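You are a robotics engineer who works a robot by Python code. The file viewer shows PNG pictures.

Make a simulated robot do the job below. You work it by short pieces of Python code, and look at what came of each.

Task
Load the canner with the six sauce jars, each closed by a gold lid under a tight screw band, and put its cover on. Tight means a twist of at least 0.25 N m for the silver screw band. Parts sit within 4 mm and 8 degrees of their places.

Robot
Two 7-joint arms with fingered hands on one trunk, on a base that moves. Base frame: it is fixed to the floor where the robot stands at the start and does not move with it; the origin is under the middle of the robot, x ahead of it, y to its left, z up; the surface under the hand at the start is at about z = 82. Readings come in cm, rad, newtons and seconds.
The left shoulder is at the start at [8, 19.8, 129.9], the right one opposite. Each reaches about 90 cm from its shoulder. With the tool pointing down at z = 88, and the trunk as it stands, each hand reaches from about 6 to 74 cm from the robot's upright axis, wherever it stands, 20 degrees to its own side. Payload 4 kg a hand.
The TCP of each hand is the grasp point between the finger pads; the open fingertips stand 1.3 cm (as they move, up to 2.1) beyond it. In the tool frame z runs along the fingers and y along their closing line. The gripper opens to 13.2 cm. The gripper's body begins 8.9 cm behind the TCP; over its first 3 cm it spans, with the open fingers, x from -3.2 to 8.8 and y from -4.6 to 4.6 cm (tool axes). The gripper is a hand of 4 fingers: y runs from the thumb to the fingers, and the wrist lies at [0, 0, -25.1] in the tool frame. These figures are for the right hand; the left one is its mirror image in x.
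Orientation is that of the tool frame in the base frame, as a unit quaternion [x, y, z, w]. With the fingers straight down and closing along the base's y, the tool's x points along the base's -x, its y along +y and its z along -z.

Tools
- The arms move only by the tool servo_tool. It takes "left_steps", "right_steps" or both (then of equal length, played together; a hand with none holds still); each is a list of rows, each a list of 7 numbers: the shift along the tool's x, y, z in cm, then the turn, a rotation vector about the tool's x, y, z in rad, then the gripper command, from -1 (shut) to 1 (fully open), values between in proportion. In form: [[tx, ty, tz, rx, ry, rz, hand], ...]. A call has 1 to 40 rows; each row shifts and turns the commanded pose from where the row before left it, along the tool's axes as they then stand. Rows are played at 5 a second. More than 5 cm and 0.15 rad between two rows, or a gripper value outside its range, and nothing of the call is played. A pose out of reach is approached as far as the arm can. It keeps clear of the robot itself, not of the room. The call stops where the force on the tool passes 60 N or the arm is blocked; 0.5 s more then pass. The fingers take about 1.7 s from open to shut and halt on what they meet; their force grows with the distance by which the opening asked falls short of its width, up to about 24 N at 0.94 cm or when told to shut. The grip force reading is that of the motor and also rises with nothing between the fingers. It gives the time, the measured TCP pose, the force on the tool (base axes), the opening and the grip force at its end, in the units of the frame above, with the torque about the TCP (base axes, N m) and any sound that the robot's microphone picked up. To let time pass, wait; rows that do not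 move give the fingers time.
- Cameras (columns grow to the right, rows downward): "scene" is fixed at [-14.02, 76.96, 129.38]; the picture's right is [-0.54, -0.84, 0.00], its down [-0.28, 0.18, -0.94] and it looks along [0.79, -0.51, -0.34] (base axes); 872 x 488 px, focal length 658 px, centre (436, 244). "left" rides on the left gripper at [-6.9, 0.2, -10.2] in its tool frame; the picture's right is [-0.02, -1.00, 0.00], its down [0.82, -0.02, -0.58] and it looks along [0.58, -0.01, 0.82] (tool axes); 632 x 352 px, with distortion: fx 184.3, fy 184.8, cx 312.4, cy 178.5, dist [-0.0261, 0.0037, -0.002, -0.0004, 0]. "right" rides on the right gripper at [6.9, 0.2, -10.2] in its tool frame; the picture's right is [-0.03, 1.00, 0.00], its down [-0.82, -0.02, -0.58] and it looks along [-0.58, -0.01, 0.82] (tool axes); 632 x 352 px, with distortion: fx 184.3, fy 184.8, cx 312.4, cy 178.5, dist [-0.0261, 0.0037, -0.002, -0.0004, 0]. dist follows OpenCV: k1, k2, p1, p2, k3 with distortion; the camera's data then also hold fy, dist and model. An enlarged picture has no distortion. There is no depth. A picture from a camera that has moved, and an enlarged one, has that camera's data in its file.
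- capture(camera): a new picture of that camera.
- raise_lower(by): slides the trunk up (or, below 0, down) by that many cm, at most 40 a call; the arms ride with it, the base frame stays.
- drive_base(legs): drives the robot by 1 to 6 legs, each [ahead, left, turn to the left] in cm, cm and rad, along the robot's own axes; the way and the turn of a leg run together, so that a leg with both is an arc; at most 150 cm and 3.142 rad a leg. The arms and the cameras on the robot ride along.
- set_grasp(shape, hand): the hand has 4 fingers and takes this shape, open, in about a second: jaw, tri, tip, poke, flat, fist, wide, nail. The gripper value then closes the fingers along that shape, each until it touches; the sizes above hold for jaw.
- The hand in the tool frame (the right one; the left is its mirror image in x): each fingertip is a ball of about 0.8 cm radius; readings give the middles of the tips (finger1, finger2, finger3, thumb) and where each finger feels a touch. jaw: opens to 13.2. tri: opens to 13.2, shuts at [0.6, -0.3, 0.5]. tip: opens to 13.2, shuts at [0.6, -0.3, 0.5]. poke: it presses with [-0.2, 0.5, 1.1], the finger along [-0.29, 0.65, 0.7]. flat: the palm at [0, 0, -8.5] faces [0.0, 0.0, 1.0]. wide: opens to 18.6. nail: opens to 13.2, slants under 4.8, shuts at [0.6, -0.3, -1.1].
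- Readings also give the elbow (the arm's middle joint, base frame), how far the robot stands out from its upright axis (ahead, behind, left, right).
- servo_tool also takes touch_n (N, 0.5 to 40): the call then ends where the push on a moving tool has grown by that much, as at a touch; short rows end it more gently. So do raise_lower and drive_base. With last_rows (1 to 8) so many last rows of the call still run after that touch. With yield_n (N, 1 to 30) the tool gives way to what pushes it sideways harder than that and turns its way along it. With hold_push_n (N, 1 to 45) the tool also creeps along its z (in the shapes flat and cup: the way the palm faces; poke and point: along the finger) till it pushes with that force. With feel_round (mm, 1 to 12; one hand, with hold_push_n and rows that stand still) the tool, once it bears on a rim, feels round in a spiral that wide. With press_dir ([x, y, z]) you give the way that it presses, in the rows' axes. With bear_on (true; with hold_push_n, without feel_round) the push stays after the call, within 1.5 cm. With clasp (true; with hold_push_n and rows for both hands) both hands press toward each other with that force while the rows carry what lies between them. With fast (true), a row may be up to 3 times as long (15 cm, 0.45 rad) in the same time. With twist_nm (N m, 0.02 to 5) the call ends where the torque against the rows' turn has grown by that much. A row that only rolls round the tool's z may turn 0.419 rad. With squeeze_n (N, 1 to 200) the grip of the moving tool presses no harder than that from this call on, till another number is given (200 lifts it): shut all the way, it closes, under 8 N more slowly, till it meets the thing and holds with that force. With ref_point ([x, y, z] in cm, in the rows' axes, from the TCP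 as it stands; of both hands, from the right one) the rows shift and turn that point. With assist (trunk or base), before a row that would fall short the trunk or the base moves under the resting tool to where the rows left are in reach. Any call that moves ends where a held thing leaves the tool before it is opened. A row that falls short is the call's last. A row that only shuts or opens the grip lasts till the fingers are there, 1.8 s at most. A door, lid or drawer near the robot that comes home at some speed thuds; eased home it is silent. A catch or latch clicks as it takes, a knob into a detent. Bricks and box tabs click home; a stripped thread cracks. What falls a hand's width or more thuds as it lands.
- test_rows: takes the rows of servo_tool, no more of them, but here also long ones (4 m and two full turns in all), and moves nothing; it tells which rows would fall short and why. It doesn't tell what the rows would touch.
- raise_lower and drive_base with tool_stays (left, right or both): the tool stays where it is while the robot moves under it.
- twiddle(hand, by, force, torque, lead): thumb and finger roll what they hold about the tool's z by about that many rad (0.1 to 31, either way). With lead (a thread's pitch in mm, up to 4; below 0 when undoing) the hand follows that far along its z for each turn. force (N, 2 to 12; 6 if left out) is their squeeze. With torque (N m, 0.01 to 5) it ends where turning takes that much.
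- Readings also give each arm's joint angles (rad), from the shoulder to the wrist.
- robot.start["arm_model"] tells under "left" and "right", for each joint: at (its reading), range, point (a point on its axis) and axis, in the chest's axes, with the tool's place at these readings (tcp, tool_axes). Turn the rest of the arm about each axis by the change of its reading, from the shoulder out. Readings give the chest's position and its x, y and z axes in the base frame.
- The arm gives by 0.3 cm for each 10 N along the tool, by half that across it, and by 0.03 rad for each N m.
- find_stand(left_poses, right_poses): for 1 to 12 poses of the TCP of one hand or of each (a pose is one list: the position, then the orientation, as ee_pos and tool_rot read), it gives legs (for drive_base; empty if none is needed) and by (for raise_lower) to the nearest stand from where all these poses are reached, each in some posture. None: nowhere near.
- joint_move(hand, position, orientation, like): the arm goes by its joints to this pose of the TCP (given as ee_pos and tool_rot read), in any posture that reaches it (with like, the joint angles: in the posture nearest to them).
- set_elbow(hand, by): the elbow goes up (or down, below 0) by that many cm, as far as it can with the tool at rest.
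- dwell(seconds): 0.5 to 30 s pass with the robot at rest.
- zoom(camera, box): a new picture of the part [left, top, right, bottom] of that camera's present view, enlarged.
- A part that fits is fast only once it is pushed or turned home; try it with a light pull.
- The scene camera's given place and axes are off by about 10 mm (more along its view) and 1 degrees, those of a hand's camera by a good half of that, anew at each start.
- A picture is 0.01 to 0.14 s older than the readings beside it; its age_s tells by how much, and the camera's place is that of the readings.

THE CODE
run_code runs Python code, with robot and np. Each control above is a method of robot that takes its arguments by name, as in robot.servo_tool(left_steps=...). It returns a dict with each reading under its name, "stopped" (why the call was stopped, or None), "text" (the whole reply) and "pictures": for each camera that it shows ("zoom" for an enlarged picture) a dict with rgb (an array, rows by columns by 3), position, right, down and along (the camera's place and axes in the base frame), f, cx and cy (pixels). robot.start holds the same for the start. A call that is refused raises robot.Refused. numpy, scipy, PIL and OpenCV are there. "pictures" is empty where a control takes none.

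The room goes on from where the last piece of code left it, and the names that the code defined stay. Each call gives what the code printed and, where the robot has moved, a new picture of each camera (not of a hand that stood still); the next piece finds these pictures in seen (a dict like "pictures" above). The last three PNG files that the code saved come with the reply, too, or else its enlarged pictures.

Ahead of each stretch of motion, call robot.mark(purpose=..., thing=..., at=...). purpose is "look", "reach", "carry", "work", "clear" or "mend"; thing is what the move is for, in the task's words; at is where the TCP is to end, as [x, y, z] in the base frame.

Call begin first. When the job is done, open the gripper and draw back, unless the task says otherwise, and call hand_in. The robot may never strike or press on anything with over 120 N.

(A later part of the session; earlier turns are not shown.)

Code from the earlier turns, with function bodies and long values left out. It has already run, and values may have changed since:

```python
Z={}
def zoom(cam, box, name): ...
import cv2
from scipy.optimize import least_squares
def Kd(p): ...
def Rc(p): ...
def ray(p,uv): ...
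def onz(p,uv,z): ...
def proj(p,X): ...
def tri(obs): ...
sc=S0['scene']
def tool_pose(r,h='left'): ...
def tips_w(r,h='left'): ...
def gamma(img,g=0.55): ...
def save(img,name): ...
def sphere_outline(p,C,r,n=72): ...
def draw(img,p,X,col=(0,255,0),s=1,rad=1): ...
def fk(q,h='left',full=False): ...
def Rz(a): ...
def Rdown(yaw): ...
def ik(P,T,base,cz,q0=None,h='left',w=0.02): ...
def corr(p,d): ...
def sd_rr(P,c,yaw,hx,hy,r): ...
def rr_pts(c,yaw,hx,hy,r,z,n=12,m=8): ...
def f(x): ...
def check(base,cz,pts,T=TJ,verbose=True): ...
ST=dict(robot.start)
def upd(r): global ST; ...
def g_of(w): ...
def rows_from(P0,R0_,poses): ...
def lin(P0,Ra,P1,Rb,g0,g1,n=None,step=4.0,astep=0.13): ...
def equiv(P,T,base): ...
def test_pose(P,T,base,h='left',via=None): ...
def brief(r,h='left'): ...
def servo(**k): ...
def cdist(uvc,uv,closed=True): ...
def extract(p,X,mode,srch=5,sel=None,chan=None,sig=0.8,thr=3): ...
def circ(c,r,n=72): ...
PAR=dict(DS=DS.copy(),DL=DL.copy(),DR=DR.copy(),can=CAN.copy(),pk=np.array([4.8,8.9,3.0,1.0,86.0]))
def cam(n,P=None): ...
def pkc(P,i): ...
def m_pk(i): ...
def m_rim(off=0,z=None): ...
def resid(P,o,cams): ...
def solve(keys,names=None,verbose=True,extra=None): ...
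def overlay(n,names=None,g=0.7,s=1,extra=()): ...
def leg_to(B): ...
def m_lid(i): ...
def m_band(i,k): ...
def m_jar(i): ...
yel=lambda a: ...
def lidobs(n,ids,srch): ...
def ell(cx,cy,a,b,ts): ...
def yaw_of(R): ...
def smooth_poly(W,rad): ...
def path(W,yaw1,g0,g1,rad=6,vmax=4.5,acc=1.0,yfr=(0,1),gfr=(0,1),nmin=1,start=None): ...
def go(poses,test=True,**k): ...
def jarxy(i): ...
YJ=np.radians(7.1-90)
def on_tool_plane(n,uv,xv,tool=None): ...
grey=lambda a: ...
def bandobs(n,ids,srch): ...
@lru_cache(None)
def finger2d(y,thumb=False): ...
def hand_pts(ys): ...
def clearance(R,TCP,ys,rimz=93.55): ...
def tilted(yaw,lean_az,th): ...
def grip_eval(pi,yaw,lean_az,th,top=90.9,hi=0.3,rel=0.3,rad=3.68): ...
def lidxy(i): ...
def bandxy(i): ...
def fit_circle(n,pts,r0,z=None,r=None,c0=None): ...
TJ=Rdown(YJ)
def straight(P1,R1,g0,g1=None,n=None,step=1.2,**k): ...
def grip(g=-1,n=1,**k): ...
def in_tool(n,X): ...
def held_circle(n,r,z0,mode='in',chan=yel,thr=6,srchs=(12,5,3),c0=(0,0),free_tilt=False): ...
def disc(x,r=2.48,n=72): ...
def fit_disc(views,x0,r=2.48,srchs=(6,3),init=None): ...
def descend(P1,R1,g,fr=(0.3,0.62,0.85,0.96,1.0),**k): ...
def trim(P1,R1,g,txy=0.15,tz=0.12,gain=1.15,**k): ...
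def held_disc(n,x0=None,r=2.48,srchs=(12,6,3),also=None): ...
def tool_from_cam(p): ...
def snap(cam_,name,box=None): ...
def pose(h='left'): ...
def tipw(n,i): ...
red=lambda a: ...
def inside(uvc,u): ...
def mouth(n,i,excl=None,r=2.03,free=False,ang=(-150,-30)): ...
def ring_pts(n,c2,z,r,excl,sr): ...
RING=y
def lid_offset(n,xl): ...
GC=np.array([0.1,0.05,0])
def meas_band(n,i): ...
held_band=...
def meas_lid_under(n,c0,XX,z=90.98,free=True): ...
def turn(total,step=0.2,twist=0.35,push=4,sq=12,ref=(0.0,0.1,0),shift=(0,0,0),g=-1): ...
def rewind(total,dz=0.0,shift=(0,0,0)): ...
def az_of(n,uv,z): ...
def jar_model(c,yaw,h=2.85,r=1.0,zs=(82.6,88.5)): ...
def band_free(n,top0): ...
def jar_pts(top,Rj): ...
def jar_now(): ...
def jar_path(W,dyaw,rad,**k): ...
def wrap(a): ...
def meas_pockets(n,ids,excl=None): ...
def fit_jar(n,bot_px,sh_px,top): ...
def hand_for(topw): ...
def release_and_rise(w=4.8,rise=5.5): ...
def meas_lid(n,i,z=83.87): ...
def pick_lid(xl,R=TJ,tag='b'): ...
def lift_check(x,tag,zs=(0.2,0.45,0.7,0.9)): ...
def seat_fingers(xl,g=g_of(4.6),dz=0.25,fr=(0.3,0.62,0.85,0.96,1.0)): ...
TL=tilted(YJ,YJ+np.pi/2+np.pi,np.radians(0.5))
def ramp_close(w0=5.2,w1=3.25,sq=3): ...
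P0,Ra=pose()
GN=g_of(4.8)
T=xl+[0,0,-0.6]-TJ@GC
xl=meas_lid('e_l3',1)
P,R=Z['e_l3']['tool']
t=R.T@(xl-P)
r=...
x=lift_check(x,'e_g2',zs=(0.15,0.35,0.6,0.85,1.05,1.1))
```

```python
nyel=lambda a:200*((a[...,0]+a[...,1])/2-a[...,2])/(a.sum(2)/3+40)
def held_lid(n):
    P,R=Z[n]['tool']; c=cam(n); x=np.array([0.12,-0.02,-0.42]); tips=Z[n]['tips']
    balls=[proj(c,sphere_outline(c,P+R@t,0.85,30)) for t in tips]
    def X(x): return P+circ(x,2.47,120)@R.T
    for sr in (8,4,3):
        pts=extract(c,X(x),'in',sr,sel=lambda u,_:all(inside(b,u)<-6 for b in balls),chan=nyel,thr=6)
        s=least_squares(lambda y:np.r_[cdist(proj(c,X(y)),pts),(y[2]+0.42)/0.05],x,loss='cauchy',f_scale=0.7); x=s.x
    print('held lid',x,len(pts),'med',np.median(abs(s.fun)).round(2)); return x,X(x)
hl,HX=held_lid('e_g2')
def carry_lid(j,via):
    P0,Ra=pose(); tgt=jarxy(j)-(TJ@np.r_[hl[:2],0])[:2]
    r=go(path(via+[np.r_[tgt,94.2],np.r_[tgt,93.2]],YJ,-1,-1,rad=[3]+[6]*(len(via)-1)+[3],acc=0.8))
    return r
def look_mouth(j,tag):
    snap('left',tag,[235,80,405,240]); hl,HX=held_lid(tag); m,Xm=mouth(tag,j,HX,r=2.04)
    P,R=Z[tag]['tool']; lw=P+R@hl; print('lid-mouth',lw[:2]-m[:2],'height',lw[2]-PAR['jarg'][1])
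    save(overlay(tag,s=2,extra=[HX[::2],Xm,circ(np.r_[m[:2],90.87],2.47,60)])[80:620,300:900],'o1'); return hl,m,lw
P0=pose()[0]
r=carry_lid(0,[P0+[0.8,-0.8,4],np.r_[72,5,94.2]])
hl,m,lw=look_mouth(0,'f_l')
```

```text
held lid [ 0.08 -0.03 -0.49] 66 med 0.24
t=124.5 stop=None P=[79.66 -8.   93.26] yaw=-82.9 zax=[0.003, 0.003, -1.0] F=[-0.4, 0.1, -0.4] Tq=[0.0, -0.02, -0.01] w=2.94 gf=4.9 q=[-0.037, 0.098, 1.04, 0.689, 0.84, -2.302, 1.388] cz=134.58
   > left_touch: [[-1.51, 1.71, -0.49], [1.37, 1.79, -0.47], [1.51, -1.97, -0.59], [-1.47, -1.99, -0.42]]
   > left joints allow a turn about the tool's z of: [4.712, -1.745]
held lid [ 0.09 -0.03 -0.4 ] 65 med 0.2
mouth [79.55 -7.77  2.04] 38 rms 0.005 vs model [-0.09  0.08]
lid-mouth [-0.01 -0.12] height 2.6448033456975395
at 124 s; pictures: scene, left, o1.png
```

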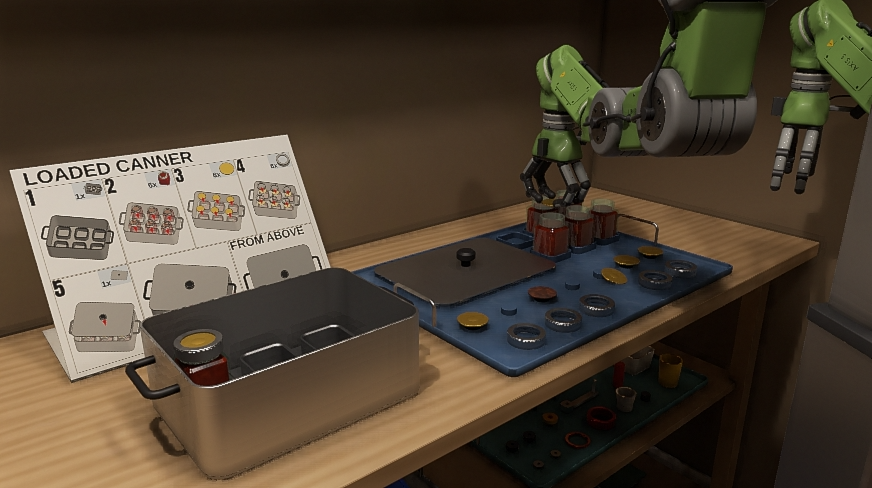

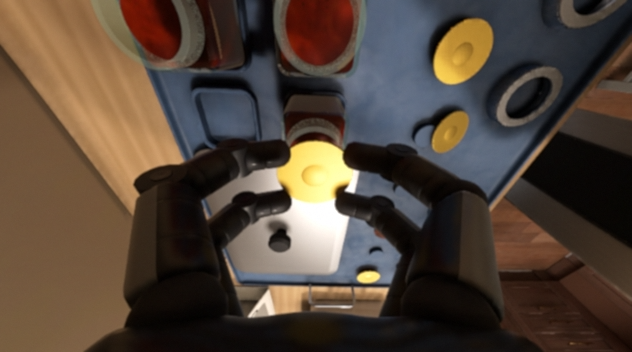

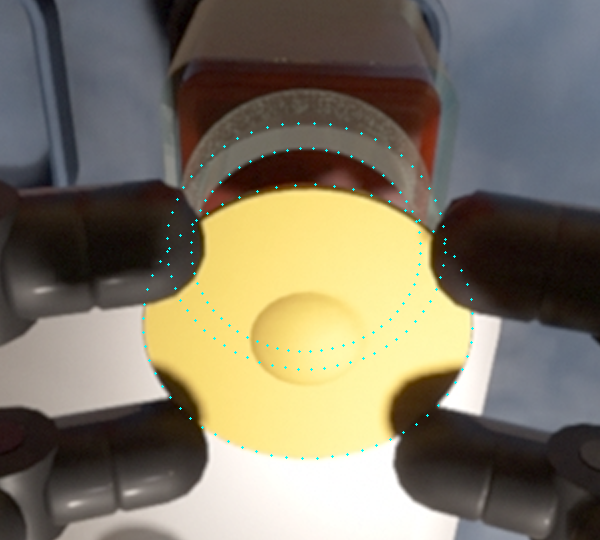

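```python
def set_lid(j,hl,m,lw,tag):
    P0,Ra=pose(); T=P0+np.r_[m[:2]-lw[:2],91.17-lw[2]]
    r=descend(T,TJ,-1)
    P0,Ra=pose()
    r=go([(P0,Ra,g_of(3.4)),(P0,Ra,g_of(3.9)),(P0,Ra,g_of(4.4)),(P0,Ra,g_of(4.7))])
    snap('left',tag,[235,100,405,250]); x=fit_disc([tag],np.r_[m[:2],91.0,0,0],srchs=(12,5,3)); c2,l2=lid_offset(tag,x)
    save(overlay(tag,s=2,extra=[circ(np.r_[c2,RING[0]],RING[1],80),circ(np.r_[c2,90.87],2.47,80)])[30:600,300:900],'o1'); return c2,l2
c2,l2=set_lid(0,hl,m,lw,'f_l2')
save(gamma(snap('scene','f_s',[515,195,590,240])['rgb'],.6),'o2')
```

```text
t=125.6 stop=None P=[79.8  -7.85 90.96] yaw=-82.9 zax=[-0.005, -0.006, -1.0] F=[0.6, 0.2, -0.8] Tq=[0.04, 0.0, -0.03] w=2.94 gf=5.0 q=[-0.028, 0.106, 0.979, 0.696, 0.801, -2.229, 1.333] cz=134.58
   > left_touch: [[-1.44, 1.67, -0.49], [1.41, 1.8, -0.39], [1.48, -1.89, -0.52], [-1.33, -2.02, -0.39]]
   > left joints allow a turn about the tool's z of: [4.538, -1.745]
t=127.6 stop=None P=[79.8  -7.87 90.98] yaw=-82.9 zax=[-0.002, -0.006, -1.0] F=[-0.7, -0.1, 1.0] Tq=[-0.02, 0.0, -0.03] w=4.76 gf=0.1 q=[-0.028, 0.105, 0.981, 0.698, 0.801, -2.229, 1.333] cz=134.58
   > left joints allow a turn about the tool's z of: [4.538, -1.745]
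disc [79.64 -7.67 90.97] tilt 0.1 down az 98.3 rms 0.36 [72] zrange 90.96 90.97
neck [79.55 -7.78] 52 rms 0.19 lid [79.64 -7.68  2.48] lid-neck [0.09 0.1 ]
at 128 s; pictures: scene, left, o1.png, o2.png
```

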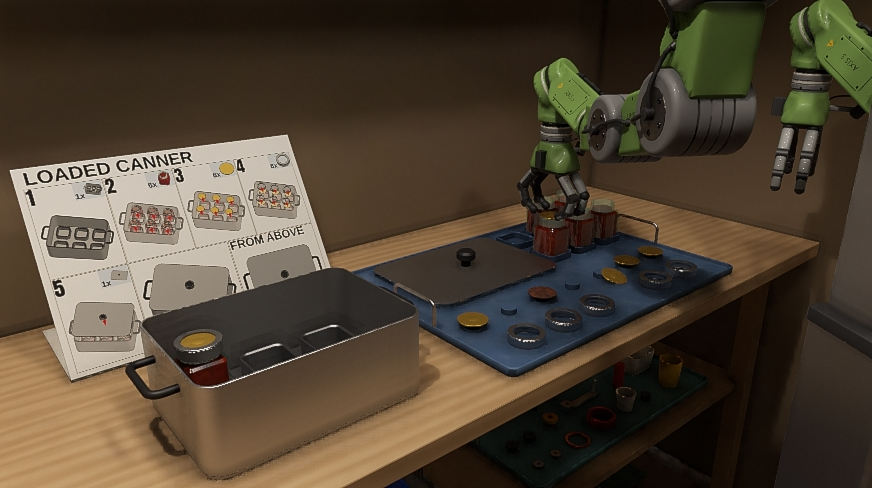

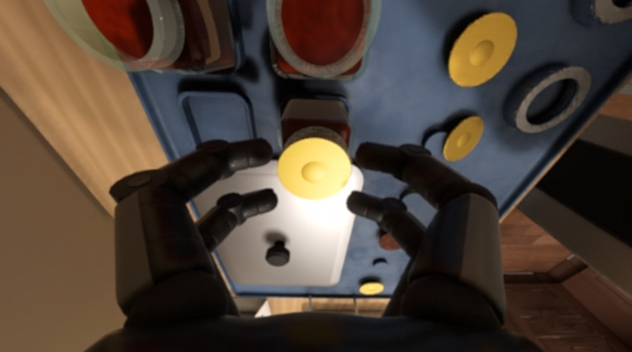

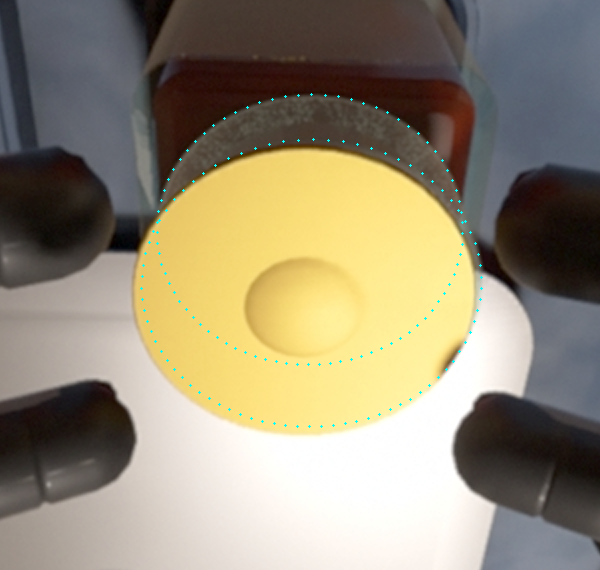

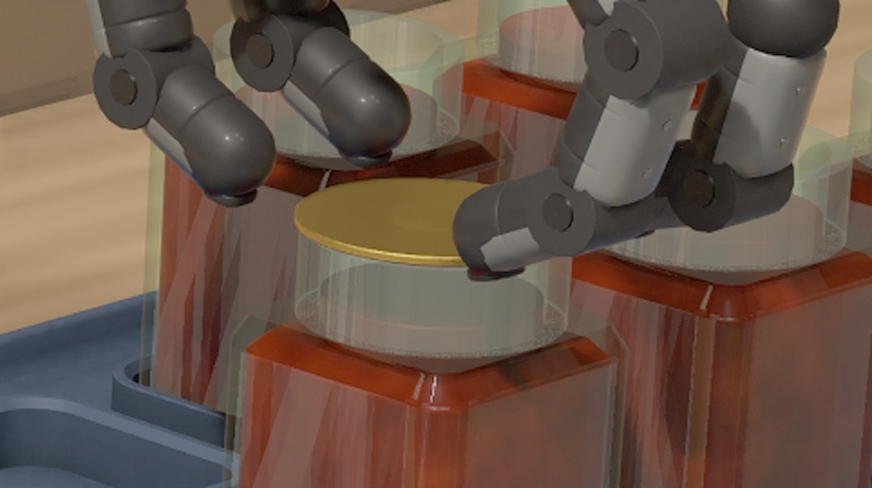

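```python
def centre_lid(c2,tag):
    robot.mark(purpose='work',thing='gold lid',at=[*c2,89.8])
    P0,Ra=pose(); T=np.r_[c2,89.8]-TJ@np.array([0.08,0.02,0])
    ps=[(P0+(T-P0)*0.5,TJ,g_of(4.7)),(P0+(T-P0)*0.9,TJ,g_of(4.7)),(T,TJ,g_of(4.35)),(T+[0,0,.002],TJ,g_of(3.95)),(T,TJ,g_of(3.65)),(T+[0,0,.002],TJ,g_of(3.65)),(T,TJ,g_of(3.65))]
    r=go(ps,squeeze_n=3); print(r['left_fingertips'])
    snap('left',tag,[235,110,405,260]); x=fit_disc([tag],np.r_[c2,91.0,0,0],srchs=(12,5,3)); c2,l2=lid_offset(tag,x)
    save(overlay(tag,s=2,extra=[circ(np.r_[c2,RING[0]],RING[1],80),circ(np.r_[c2,90.87],2.47,80)])[30:600,300:900],'o1'); return c2,l2
c2,l2=centre_lid(c2,'f_l3')
```

```text
t=129.8 stop=None P=[79.58 -7.73 89.75] yaw=-83.1 zax=[-0.001, 0.001, -1.0] F=[0.3, 0.3, 0.7] Tq=[0.01, -0.02, -0.04] w=3.43 gf=1.1 q=[-0.03, 0.103, 0.953, 0.705, 0.773, -2.192, 1.307] cz=134.58
   > left_touch: [[-1.42, 2.0, -1.08], [1.39, 1.78, -1.19], [1.51, -1.87, -1.1], [-1.37, -2.02, -1.02]]
   > left joints allow a turn about the tool's z of: [4.538, -1.745]
[[-1.82, 2.5, -1.09], [1.79, 2.39, -1.05], [1.8, -2.38, -1.06], [-1.83, -2.58, -1.08]]
disc [79.55 -7.65 91.11] tilt 0.2 down az 173.9 rms 0.36 [72] zrange 91.1 91.12
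neck [79.56 -7.7 ] 50 rms 1.05 lid [79.53 -7.56  2.51] lid-neck [-0.03  0.14]
at 130 s; pictures: scene, left, o1.png
```

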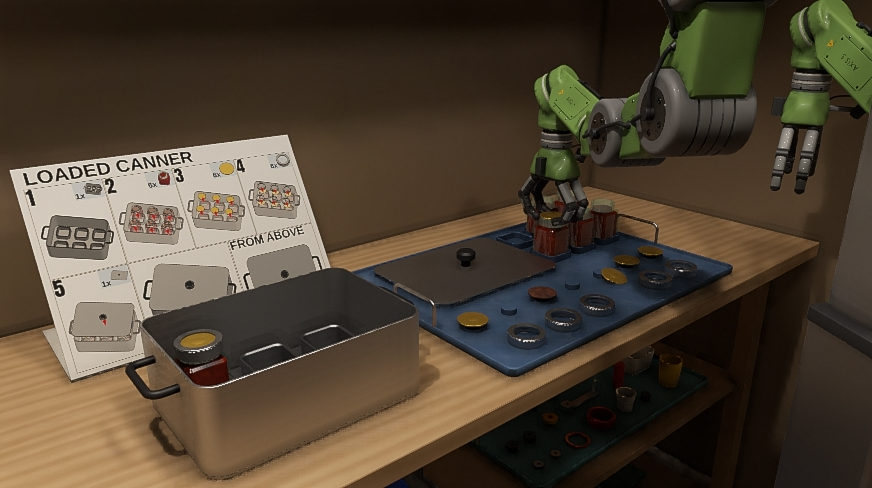

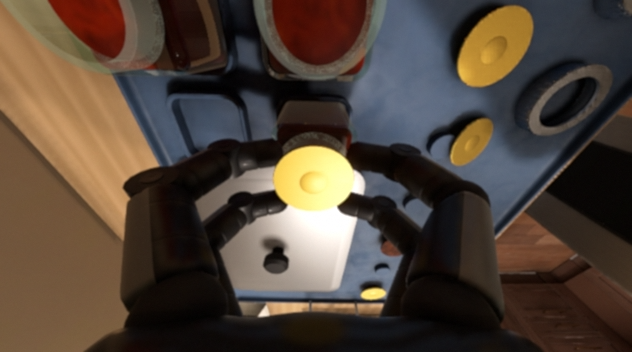

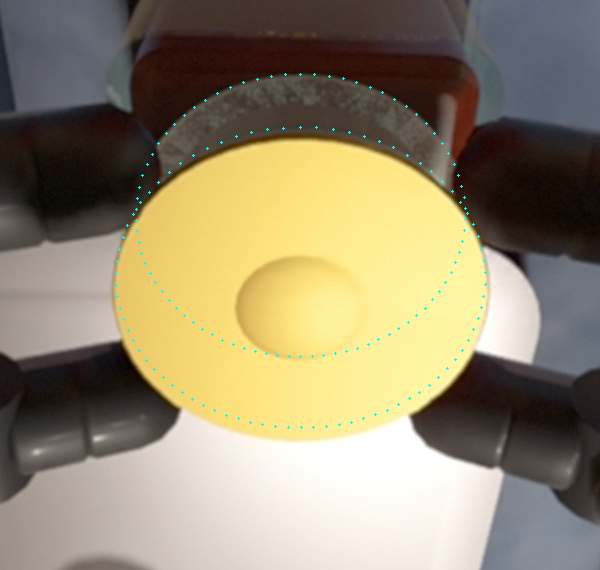

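```python
def leave_lid(j,tag):
    robot.mark(purpose='clear',thing='gold lid',at=[*jarxy(j),94])
    P0,Ra=pose()
    r=go([(P0,Ra,g_of(4.2)),(P0+[0,0,.002],Ra,g_of(4.8)),(P0+[0,0,0.3],Ra,g_of(4.8)),(P0+[0,0,1.2],Ra,g_of(4.8)),(np.r_[P0[:2],92.6],Ra,g_of(5.2)),(np.r_[P0[:2],93.8],Ra,g_of(6.5)),(np.r_[P0[:2],94.4],Ra,g_of(8))])
    snap('left',tag,[235,80,405,220]); x=fit_disc([tag],np.r_[jarxy(j),91.0,0,0],srchs=(12,5,3)); c2,l2=lid_offset(tag,x)
    return c2,l2,x
c2,l2,x=leave_lid(0,'f_l4')
def goto_band(i,yaw,via,tag,w=5.9):
    robot.mark(purpose='reach',thing='silver screw band',at=[*bandxy(i),84.15])
    r=upd(robot.set_grasp(shape='jaw',hand='left'))
    R1=Rdown(yaw); b=np.r_[bandxy(i),0]-R1@GC
    r=go(path(via+[np.r_[b[:2],89.0],np.r_[b[:2],86.6]],yaw,1,g_of(w),rad=[7]*len(via)+[2.5],yfr=(0,0.8),gfr=(0,0.7),acc=0.8))
    snap('left',tag,[235,70,405,210]); xb=meas_band(tag,i); save(overlay(tag,s=2,extra=[circ(xb,2.83),circ(xb,1.98)])[100:650,250:950],'o1'); return xb
YB=np.radians(-30)
xb=goto_band(2,YB,[np.r_[70,-3,94.4]],'g_l')
```

```text
t=132.5 stop=None P=[79.48 -7.61 94.49] yaw=-83.1 zax=[0.0, 0.0, -1.0] F=[0.3, 0.1, 0.1] Tq=[0.0, 0.0, -0.05] w=8.54 gf=0.1 q=[-0.028, 0.077, 1.105, 0.665, 0.867, -2.337, 1.4] cz=134.58
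   > left joints allow a turn about the tool's z of: [4.712, -1.745]
disc [79.5  -7.66 90.85] tilt 0.8 down az 86.7 rms 0.15 [72] zrange 90.82 90.89
neck [79.53 -7.76] 52 rms 0.47 lid [79.51 -7.73  2.45] lid-neck [-0.02  0.03]
t=136.1 stop=None P=[56.91  2.03 86.53] yaw=-29.9 zax=[0.001, -0.004, -1.0] F=[0.2, -0.4, -0.3] Tq=[0.03, 0.03, -0.01] w=5.8 gf=0.1 q=[-0.031, -0.965, 1.189, 1.534, 0.77, -2.182, 2.227] cz=134.64
   > left joints allow a turn about the tool's z of: [5.585, -0.873]
band [56.55  2.66 84.12] vs model [-0.08  0.13] 68 65 med 0.76
at 136 s; pictures: scene, left, o1.png
```

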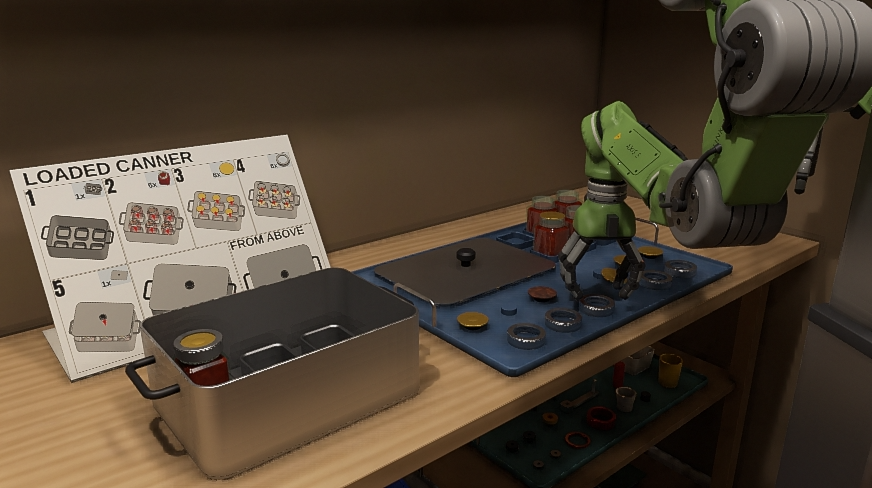

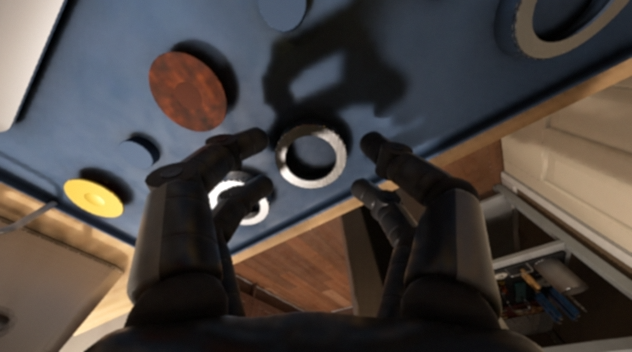

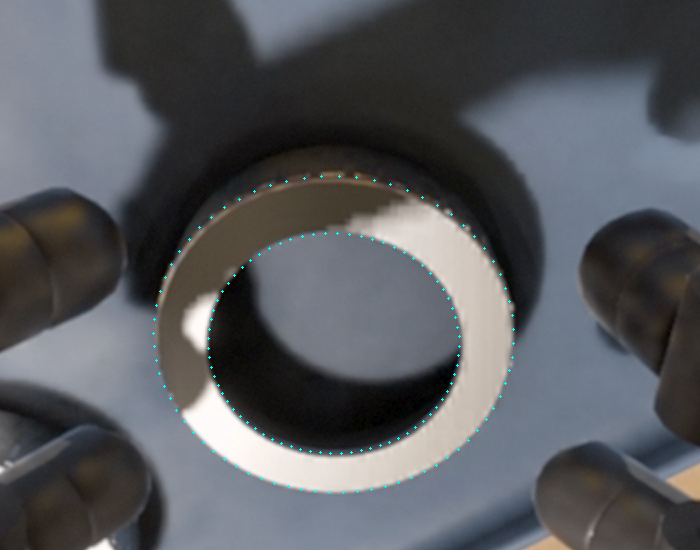

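```python
def pick_band(xb,R1,tag,w=5.75):
    T=np.r_[xb[:2],84.17]-R1@GC
    r=descend(T,R1,g_of(w))
    if r['stopped']: raise RuntimeError('stopped')
    snap('left',tag,[235,110,405,240]); hb,XX=held_band(tag,z0=0.05)
    if np.hypot(hb[0]-0.07,hb[1]-0.1)>0.35 or abs(hb[2]-0.03)>0.22:
        P,R=Z[tag]['tool']; go([(P+R@(hb[:3]-[0.07,0.1,0.03]),R1,g_of(w))])
    r=grip(-1,squeeze_n=10)
    snap('left',tag,[235,110,405,240]); hb,XX=held_band(tag,z0=-0.1); return hb
def carry_band(j,hb,via,yaw,tag):
    robot.mark(purpose='carry',thing='silver screw band',at=[*jarxy(j),92.1])
    R1=Rdown(yaw); tgt=jarxy(j)-(R1@np.r_[hb[:2],0])[:2]
    r=go(path(via+[np.r_[tgt,95.3],np.r_[tgt,94.3]],yaw,-1,-1,rad=[2]+[6]*(len(via)-1)+[3],yfr=(0.2,0.9),acc=0.8))
    snap('left',tag,[235,80,405,230]); hb,XX=held_band(tag,x0=hb); lc=meas_lid_under(tag,jarxy(j),XX)
    P,R=Z[tag]['tool']; d=(P+R@hb[:3])-lc; print('band-lid',d)
    save(overlay(tag,s=2,extra=XX+[circ(lc,2.47)])[120:620,350:850],'o1'); return hb,d
hb=pick_band(xb,Rdown(np.radians(-18)),'g_g')
P0=pose()[0]
hb,d=carry_band(0,hb,[P0+[0.6,-0.3,3.0],np.r_[69,-3.5,95.3]],np.radians(3),'g_h')
```

```text
t=137.2 stop=None P=[56.69  2.64 84.3 ] yaw=-17.8 zax=[0.003, 0.006, -1.0] F=[-0.7, -0.1, 0.2] Tq=[-0.04, -0.01, 0.0] w=5.8 gf=0.1 q=[-0.024, -0.965, 1.161, 1.497, 0.705, -2.089, 2.379] cz=134.64
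   > left joints allow a turn about the tool's z of: [5.585, -0.698]
held band [ 0.04 -0.06  0.07] tilt deg [-0.04 -0.67] 87 83 med 0.71
t=138.5 stop=None P=[56.68  2.65 84.3 ] yaw=-17.8 zax=[0.003, 0.006, -1.0] F=[-0.7, -0.1, 0.0] Tq=[0.01, -0.05, -0.04] w=3.98 gf=9.7 q=[-0.024, -0.965, 1.161, 1.499, 0.705, -2.089, 2.377] cz=134.64
   > left_touch: [[-1.57, 2.24, 0.51], [1.45, 2.41, 0.47], [1.66, -2.33, 0.46], [-1.57, -2.2, 0.55]]
   > left joints allow a turn about the tool's z of: [5.585, -0.698]
tips [[-1.82, 2.79, 0.49], [1.79, 2.81, 0.49], [1.81, -2.78, 0.51], [-1.75, -2.71, 0.51]]
held band [-0.02  0.1  -0.03] tilt deg [ 0.27 -0.67] 46 81 med 0.6
t=141.4 stop=None P=[79.66 -7.98 94.14] yaw=3.2 zax=[-0.008, -0.004, -1.0] F=[0.4, 0.4, -0.3] Tq=[0.0, -0.04, 0.01] w=3.98 gf=10.2 q=[-0.033, 0.084, 1.194, 0.494, 0.794, -2.218, 2.831] cz=135.1
   > left_touch: [[-1.64, 2.3, 0.42], [1.46, 2.36, 0.5], [1.61, -2.27, 0.49], [-1.61, -2.12, 0.55]]
   > left joints allow a turn about the tool's z of: [6.283, -0.175]
held band [-0.04  0.11 -0.06] tilt deg [ 0.75 -1.45] 36 60 med 0.51
lid under [79.37 -7.78 90.96] 60 med 0.24
band-lid [ 0.33 -0.21  3.23]
at 141 s; pictures: scene, left, o1.png
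```

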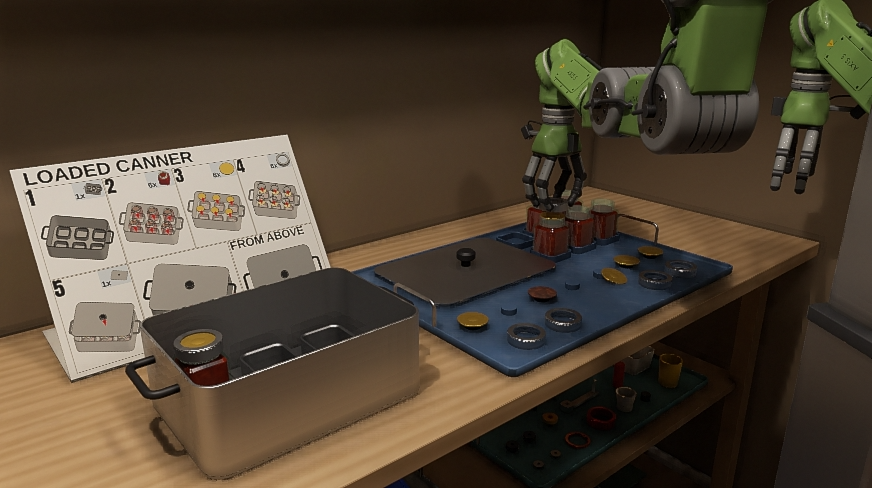

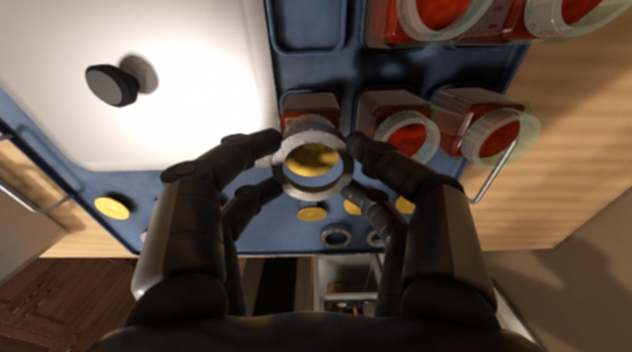

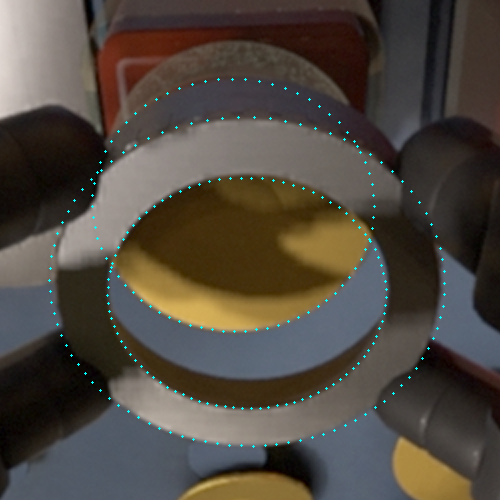

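```python
def approach_band(j,hb,d,yaw,tag,dz=0.7):
    P0,Ra=pose(); R1=Rdown(yaw)
    r=go([(P0+[-d[0]*a,-d[1]*a,-dz*b],R1,-1) for a,b in ((0.6,0.4),(1,0.8),(1,1))])
    snap('left',tag,[235,80,405,230]); hb,XX=held_band(tag,x0=hb); lc=meas_lid_under(tag,jarxy(j),XX)
    P,R=Z[tag]['tool']; d=(P+R@hb[:3])-lc; print('band-lid',d)
    save(overlay(tag,s=2,extra=XX+[circ(lc,2.47)])[120:620,350:850],'o1')
    u=proj(cam('a_full') if False else corr(sc,PAR['DS']),np.r_[jarxy(j),91.8]); snap('scene',tag+'s',[int(u[0]-30),int(u[1]-20),int(u[0]+30),int(u[1]+17)])
    save(overlay(tag+'s',extra=[XX[0][::3],circ(lc,2.47,30)]),'o2'); return hb,d
YS=np.radians(3)
hb,d=approach_band(0,hb,d,YS,'g_i')
```

```text
t=142.3 stop=None P=[79.49 -7.92 93.49] yaw=3.1 zax=[0.004, -0.002, -1.0] F=[0.9, -0.2, -0.1] Tq=[0.02, -0.01, -0.01] w=3.98 gf=9.5 q=[-0.035, 0.051, 1.196, 0.52, 0.773, -2.197, 2.817] cz=135.1
   > left_touch: [[-1.62, 2.37, 0.5], [1.58, 2.35, 0.54], [1.67, -2.33, 0.55], [-1.6, -2.15, 0.53]]
   > left joints allow a turn about the tool's z of: [6.283, -0.175]
held band [-0.03  0.1  -0.02] tilt deg [ 0.58 -0.87] 35 63 med 0.5
lid under [79.34 -7.77 90.99] 58 med 0.24
band-lid [-0.04  0.05  2.52]
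at 142 s; pictures: scene, left, o1.png, o2.png
```

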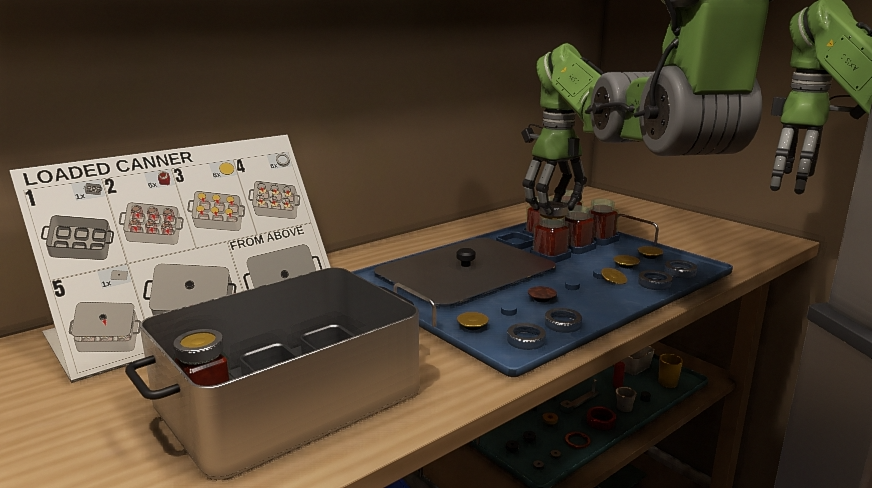

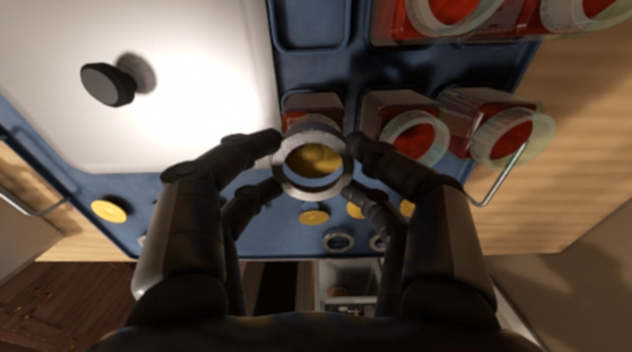

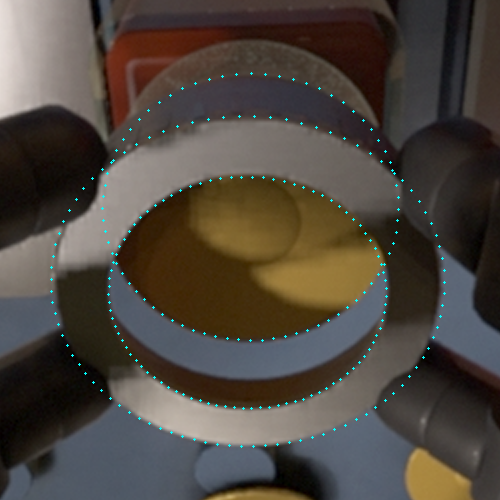

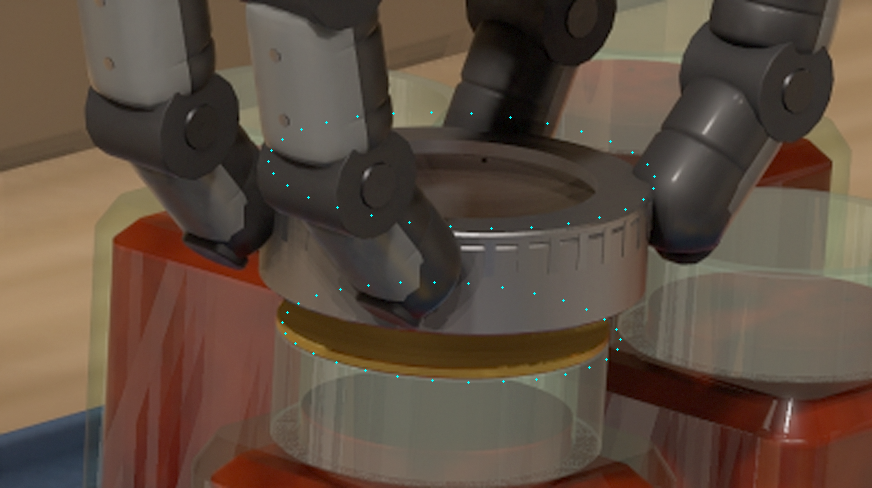

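```python
def lower_band(d,yaw,adj=(0,0)):
    P0,Ra=pose(); R1=Rdown(yaw); dxy=np.array([-d[0]+adj[0],-d[1]+adj[1],0]); e=d[2]-1.0
    zs=[z for z in (e-1.8,e-1.4,e-1.05,e-0.75,e-0.5,e-0.3,e-0.12,e+0.05,e+0.2,e+0.35,e+0.5) if z>0.15]
    r=go([(P0+dxy*min(1,(k+1)/2)-[0,0,z],R1,-1) for k,z in enumerate(zs)],touch_n=4)
    P1=pose()[0]; print('went down',P0[2]-P1[2],'expected',e,'z',P1[2],r['left_ee_pos'][2]); return r,P0[2]-P1[2]-e
def scene_jar(j,tag,name='o2'):
    u=proj(corr(sc,PAR['DS']),np.r_[jarxy(j),91.0]); snap('scene',tag,[int(u[0]-30),int(u[1]-20),int(u[0]+30),int(u[1]+17)]); save(gamma(Z[tag]['rgb'],.7),name)
r,short=lower_band(d,YS,adj=(0.06,0.03)); scene_jar(0,'g_s1','o1')
if r['stopped'] and short>-0.36:
    robot.mark(purpose='work',thing='silver screw band',at=[*jarxy(0),91.2])
    z0=pose()[0][2]; r=turn(5.9,step=0.25); print('sank',z0-pose()[0][2]); scene_jar(0,'g_s2')
```

```text
t=144.1 stop=stopped in row 6 (left hand): the force on the tool changed by as much as was asked; the commanded pose now lies on the row's line, as far along as the tool got P=[79.56 -7.85 92.25] yaw=2.6 zax=[0.002, 0.0, -1.0] F=[0.3, -0.4, -1.0] Tq=[0.01, -0.01, 0.03] w=3.99 gf=10.1 q=[-0.033, 0.061, 1.159, 0.522, 0.749, -2.157, 2.784] cz=135.1
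   > left_touch: [[-1.64, 2.32, 0.5], [1.52, 2.41, 0.5], [1.56, -2.35, 0.47], [-1.56, -2.21, 0.49]]
   > left joints allow a turn about the tool's z of: [6.109, -0.349]
   > stopped in row 6 (left hand): the force on the tool changed by as much as was asked; the commanded pose now lies on the row's line, as far along as the tool got
went down 1.1632301292445248 expected 1.5208981837833733 z 92.31980724642399 92.25
t=149.4 stop=None P=[79.63 -7.77 91.69] yaw=24.4 zax=[0.002, 0.002, -1.0] F=[1.4, -2.7, 2.1] Tq=[-0.09, -0.02, 0.04] w=3.95 gf=12.0 q=[-0.033, 0.291, 0.468, 1.185, 1.0, -2.525, -2.868] cz=135.01
   > left_touch: [[-1.57, 2.39, 0.49], [1.5, 2.37, 0.44], [1.64, -2.25, 0.52], [-1.54, -2.22, 0.42]]
   > left joints allow a turn about the tool's z of: [0.175, -6.283]
tips [[-1.73, 2.66, 0.55], [1.79, 2.81, 0.49], [1.84, -2.7, 0.57], [-1.9, -2.55, 0.54]]
sank 0.5869075106518835
at 149 s; pictures: scene, left, o1.png, o2.png
```

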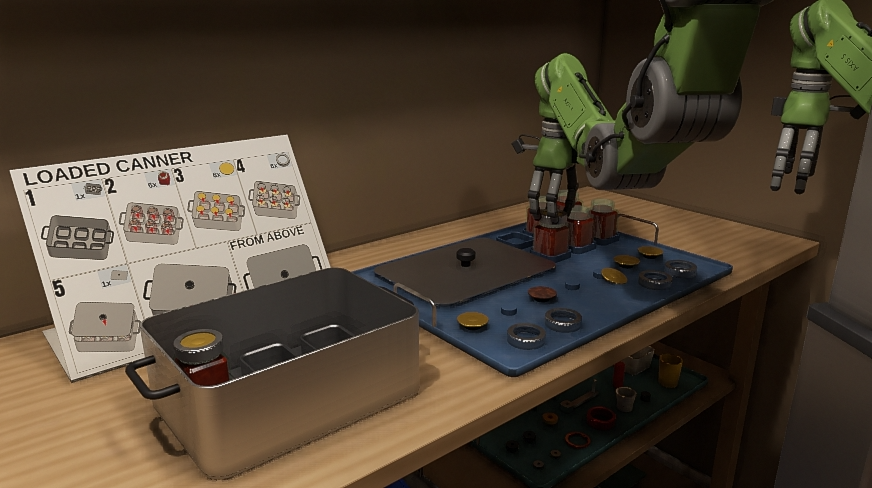

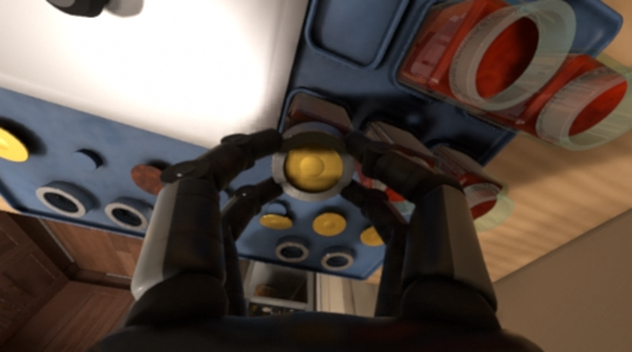

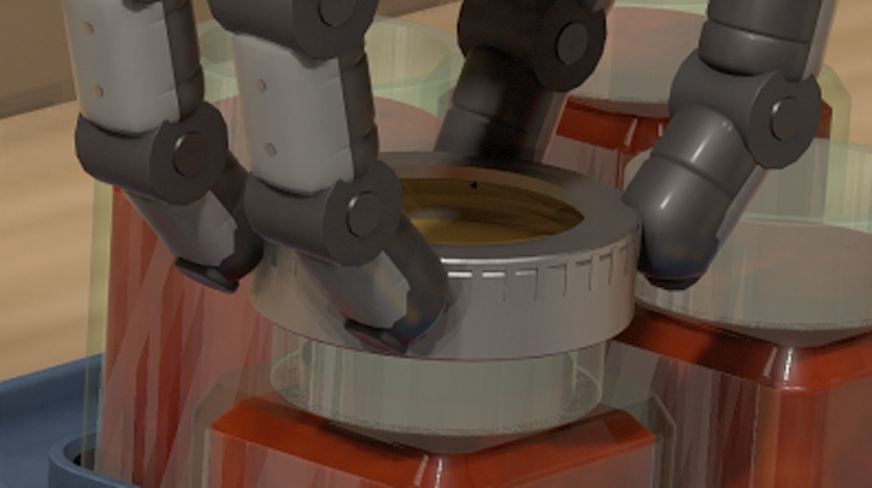

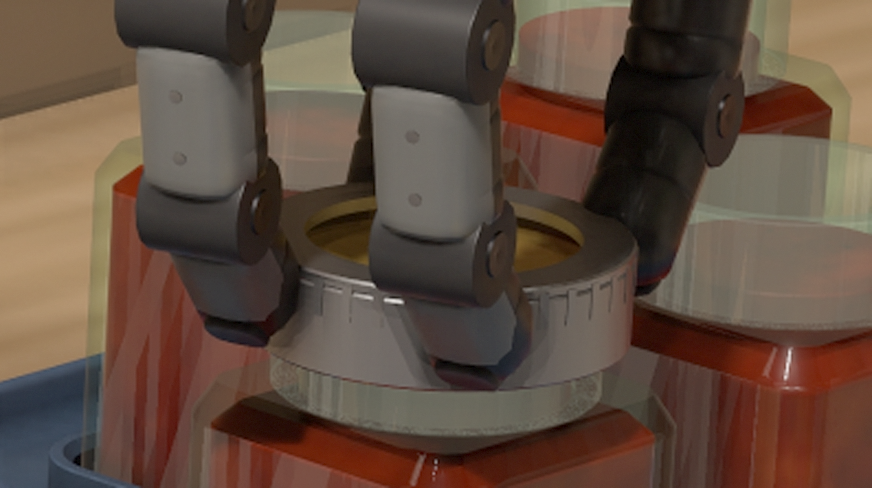

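```python
def finish_band(j,back,fast=3.5,slow=1.2,twist=0.45,shift=(0,0,0)):
    rewind(back,shift=shift); grip(-1,squeeze_n=12)
    P0,Ra=pose(); n=int(round(fast/0.25)); m=int(round(slow/0.06))
    rows=[[0,0,0,0,0,fast/n,-1]]*n+[[0,0,0,0,0,0.13,-1]]+[[0,0,0,0,0,0.06,-1]]*(m-2)
    r=servo(left_steps=rows,twist_nm=twist,hold_push_n=4,squeeze_n=12,ref_point=[0,0.1,0])
    P1,Rb=pose(); print('turned',(yaw_of(Ra)-yaw_of(Rb))%(2*np.pi),'sank',P0[2]-P1[2],r['left_fingertips']); return r
r=finish_band(0,5.2,shift=(0.04,-0.08,0)); scene_jar(0,'g_s3')
```

```text
t=153.7 stop=None P=[79.65 -7.88 91.8 ] yaw=-37.2 zax=[0.001, 0.004, -1.0] F=[0.2, 0.7, -0.3] Tq=[0.02, 0.03, -0.01] w=5.52 gf=0.2 q=[-0.033, 0.063, 1.197, 0.445, 0.717, -2.107, 2.059] cz=134.73
   > left joints allow a turn about the tool's z of: [5.411, -1.047]
t=154.8 stop=None P=[79.68 -7.93 91.54] yaw=-37.7 zax=[-0.001, 0.004, -1.0] F=[-0.9, -0.7, 0.4] Tq=[-0.01, -0.03, -0.02] w=3.96 gf=10.2 q=[-0.035, 0.065, 1.194, 0.445, 0.717, -2.107, 2.053] cz=134.73
   > left_touch: [[-1.51, 2.16, 0.49], [1.61, 2.41, 0.54], [1.48, -2.4, 0.56], [-1.59, -2.25, 0.44]]
   > left joints allow a turn about the tool's z of: [5.411, -1.047]
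tips [[-1.77, 2.67, 0.41], [1.76, 2.88, 0.48], [1.74, -2.85, 0.47], [-1.91, -2.75, 0.5]]
t=159.6 stop=stopped in row 20 (left hand): the torque grew by the amount asked; the commanded pose is now the measured one P=[79.64 -7.79 91.35] yaw=100.5 zax=[-0.007, 0.004, -1.0] F=[-2.1, -0.9, 2.4] Tq=[-0.03, 0.05, 0.21] w=3.84 gf=11.6 q=[-0.03, 0.182, 0.766, 0.906, 0.887, -2.367, -1.66] cz=134.73
   > left_touch: [[-1.6, 2.31, 0.5], [1.59, 2.42, 0.47], [1.48, -2.3, 0.51], [-1.71, -2.13, 0.44]]
   > left joints allow a turn about the tool's z of: [1.396, -4.887]
   > stopped in row 20 (left hand): the torque grew by the amount asked; the commanded pose is now the measured one
turned 3.8724028525582144 sank 0.36604517614094334 [[-1.77, 2.67, 0.41], [1.79, 2.79, 0.48], [1.77, -2.77, 0.53], [-1.96, -2.49, 0.51]]
at 160 s; pictures: scene, left, o2.png
```

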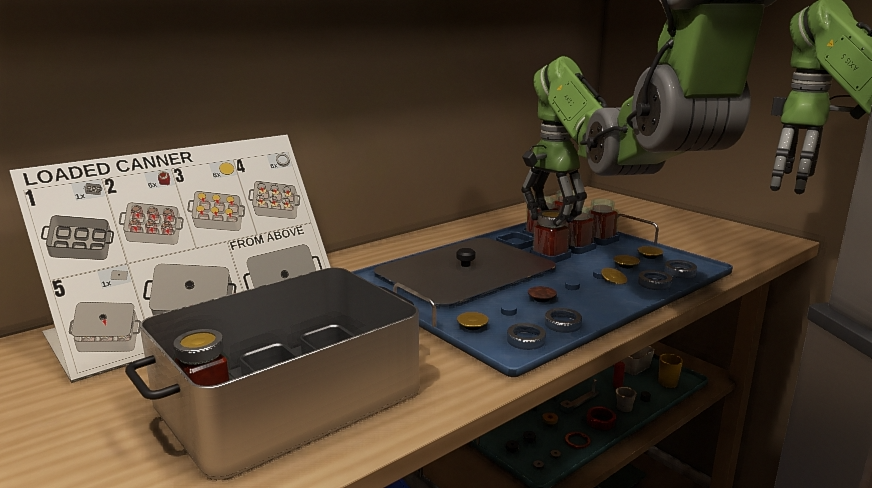

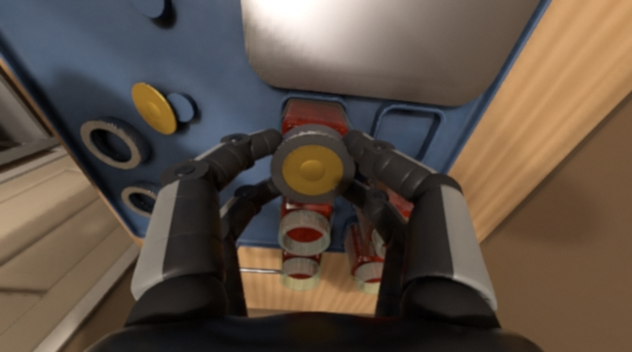

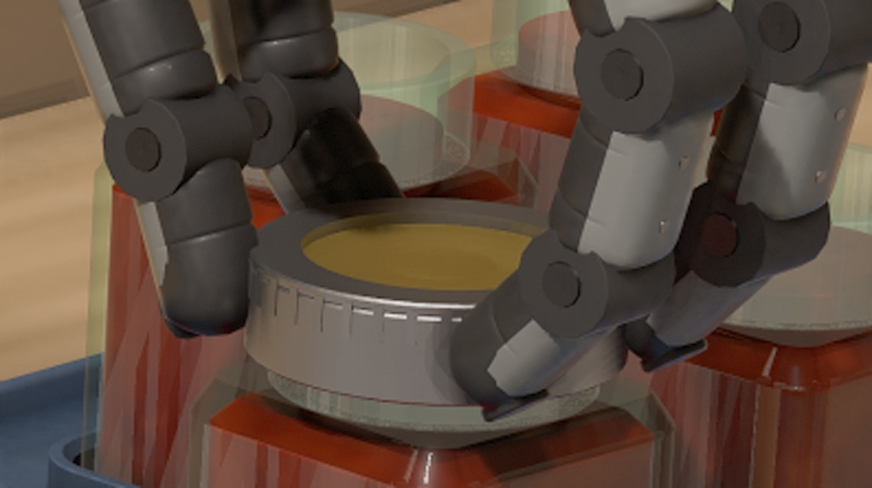

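```python
def check_tight():
    t0=ST['left_wrist_torque'][2]
    r=servo(left_steps=[[0,0,0,0,0,0.025,-1]]*4,twist_nm=float(max(0.1,0.5-t0)),squeeze_n=12,ref_point=[0,0.1,0]); return r
r=check_tight()
snap('left','h_l',[250,70,380,170]); P,R=Z['h_l']['tool']
snap('left','h_b',[235,100,405,240]); top=band_free('h_b',P+R@[0.05,0.1,0.0])
ex=jar_pts(top,Rz(np.radians(4.6)))
save(overlay('h_l',g=.6,s=2,extra=ex[:2]),'o1')
```

```text
t=160.7 stop=stopped in row 3 (left hand): the torque grew by the amount asked; the commanded pose is now the measured one P=[79.59 -7.79 91.36] yaw=99.1 zax=[-0.006, 0.008, -1.0] F=[-0.7, 0.2, 0.6] Tq=[-0.01, 0.02, 0.26] w=3.84 gf=12.0 q=[-0.033, 0.18, 0.768, 0.908, 0.887, -2.372, -1.679] cz=134.73
   > left_touch: [[-1.58, 2.24, 0.54], [1.61, 2.42, 0.5], [1.61, -2.28, 0.41], [-1.67, -2.11, 0.47]]
   > left joints allow a turn about the tool's z of: [1.396, -4.887]
   > stopped in row 3 (left hand): the torque grew by the amount asked; the commanded pose is now the measured one
band top [79.44 -7.81 91.42] in tool [ 0.03  0.09 -0.15] 68 90 med 0.55
at 161 s; pictures: scene, o1.png
```

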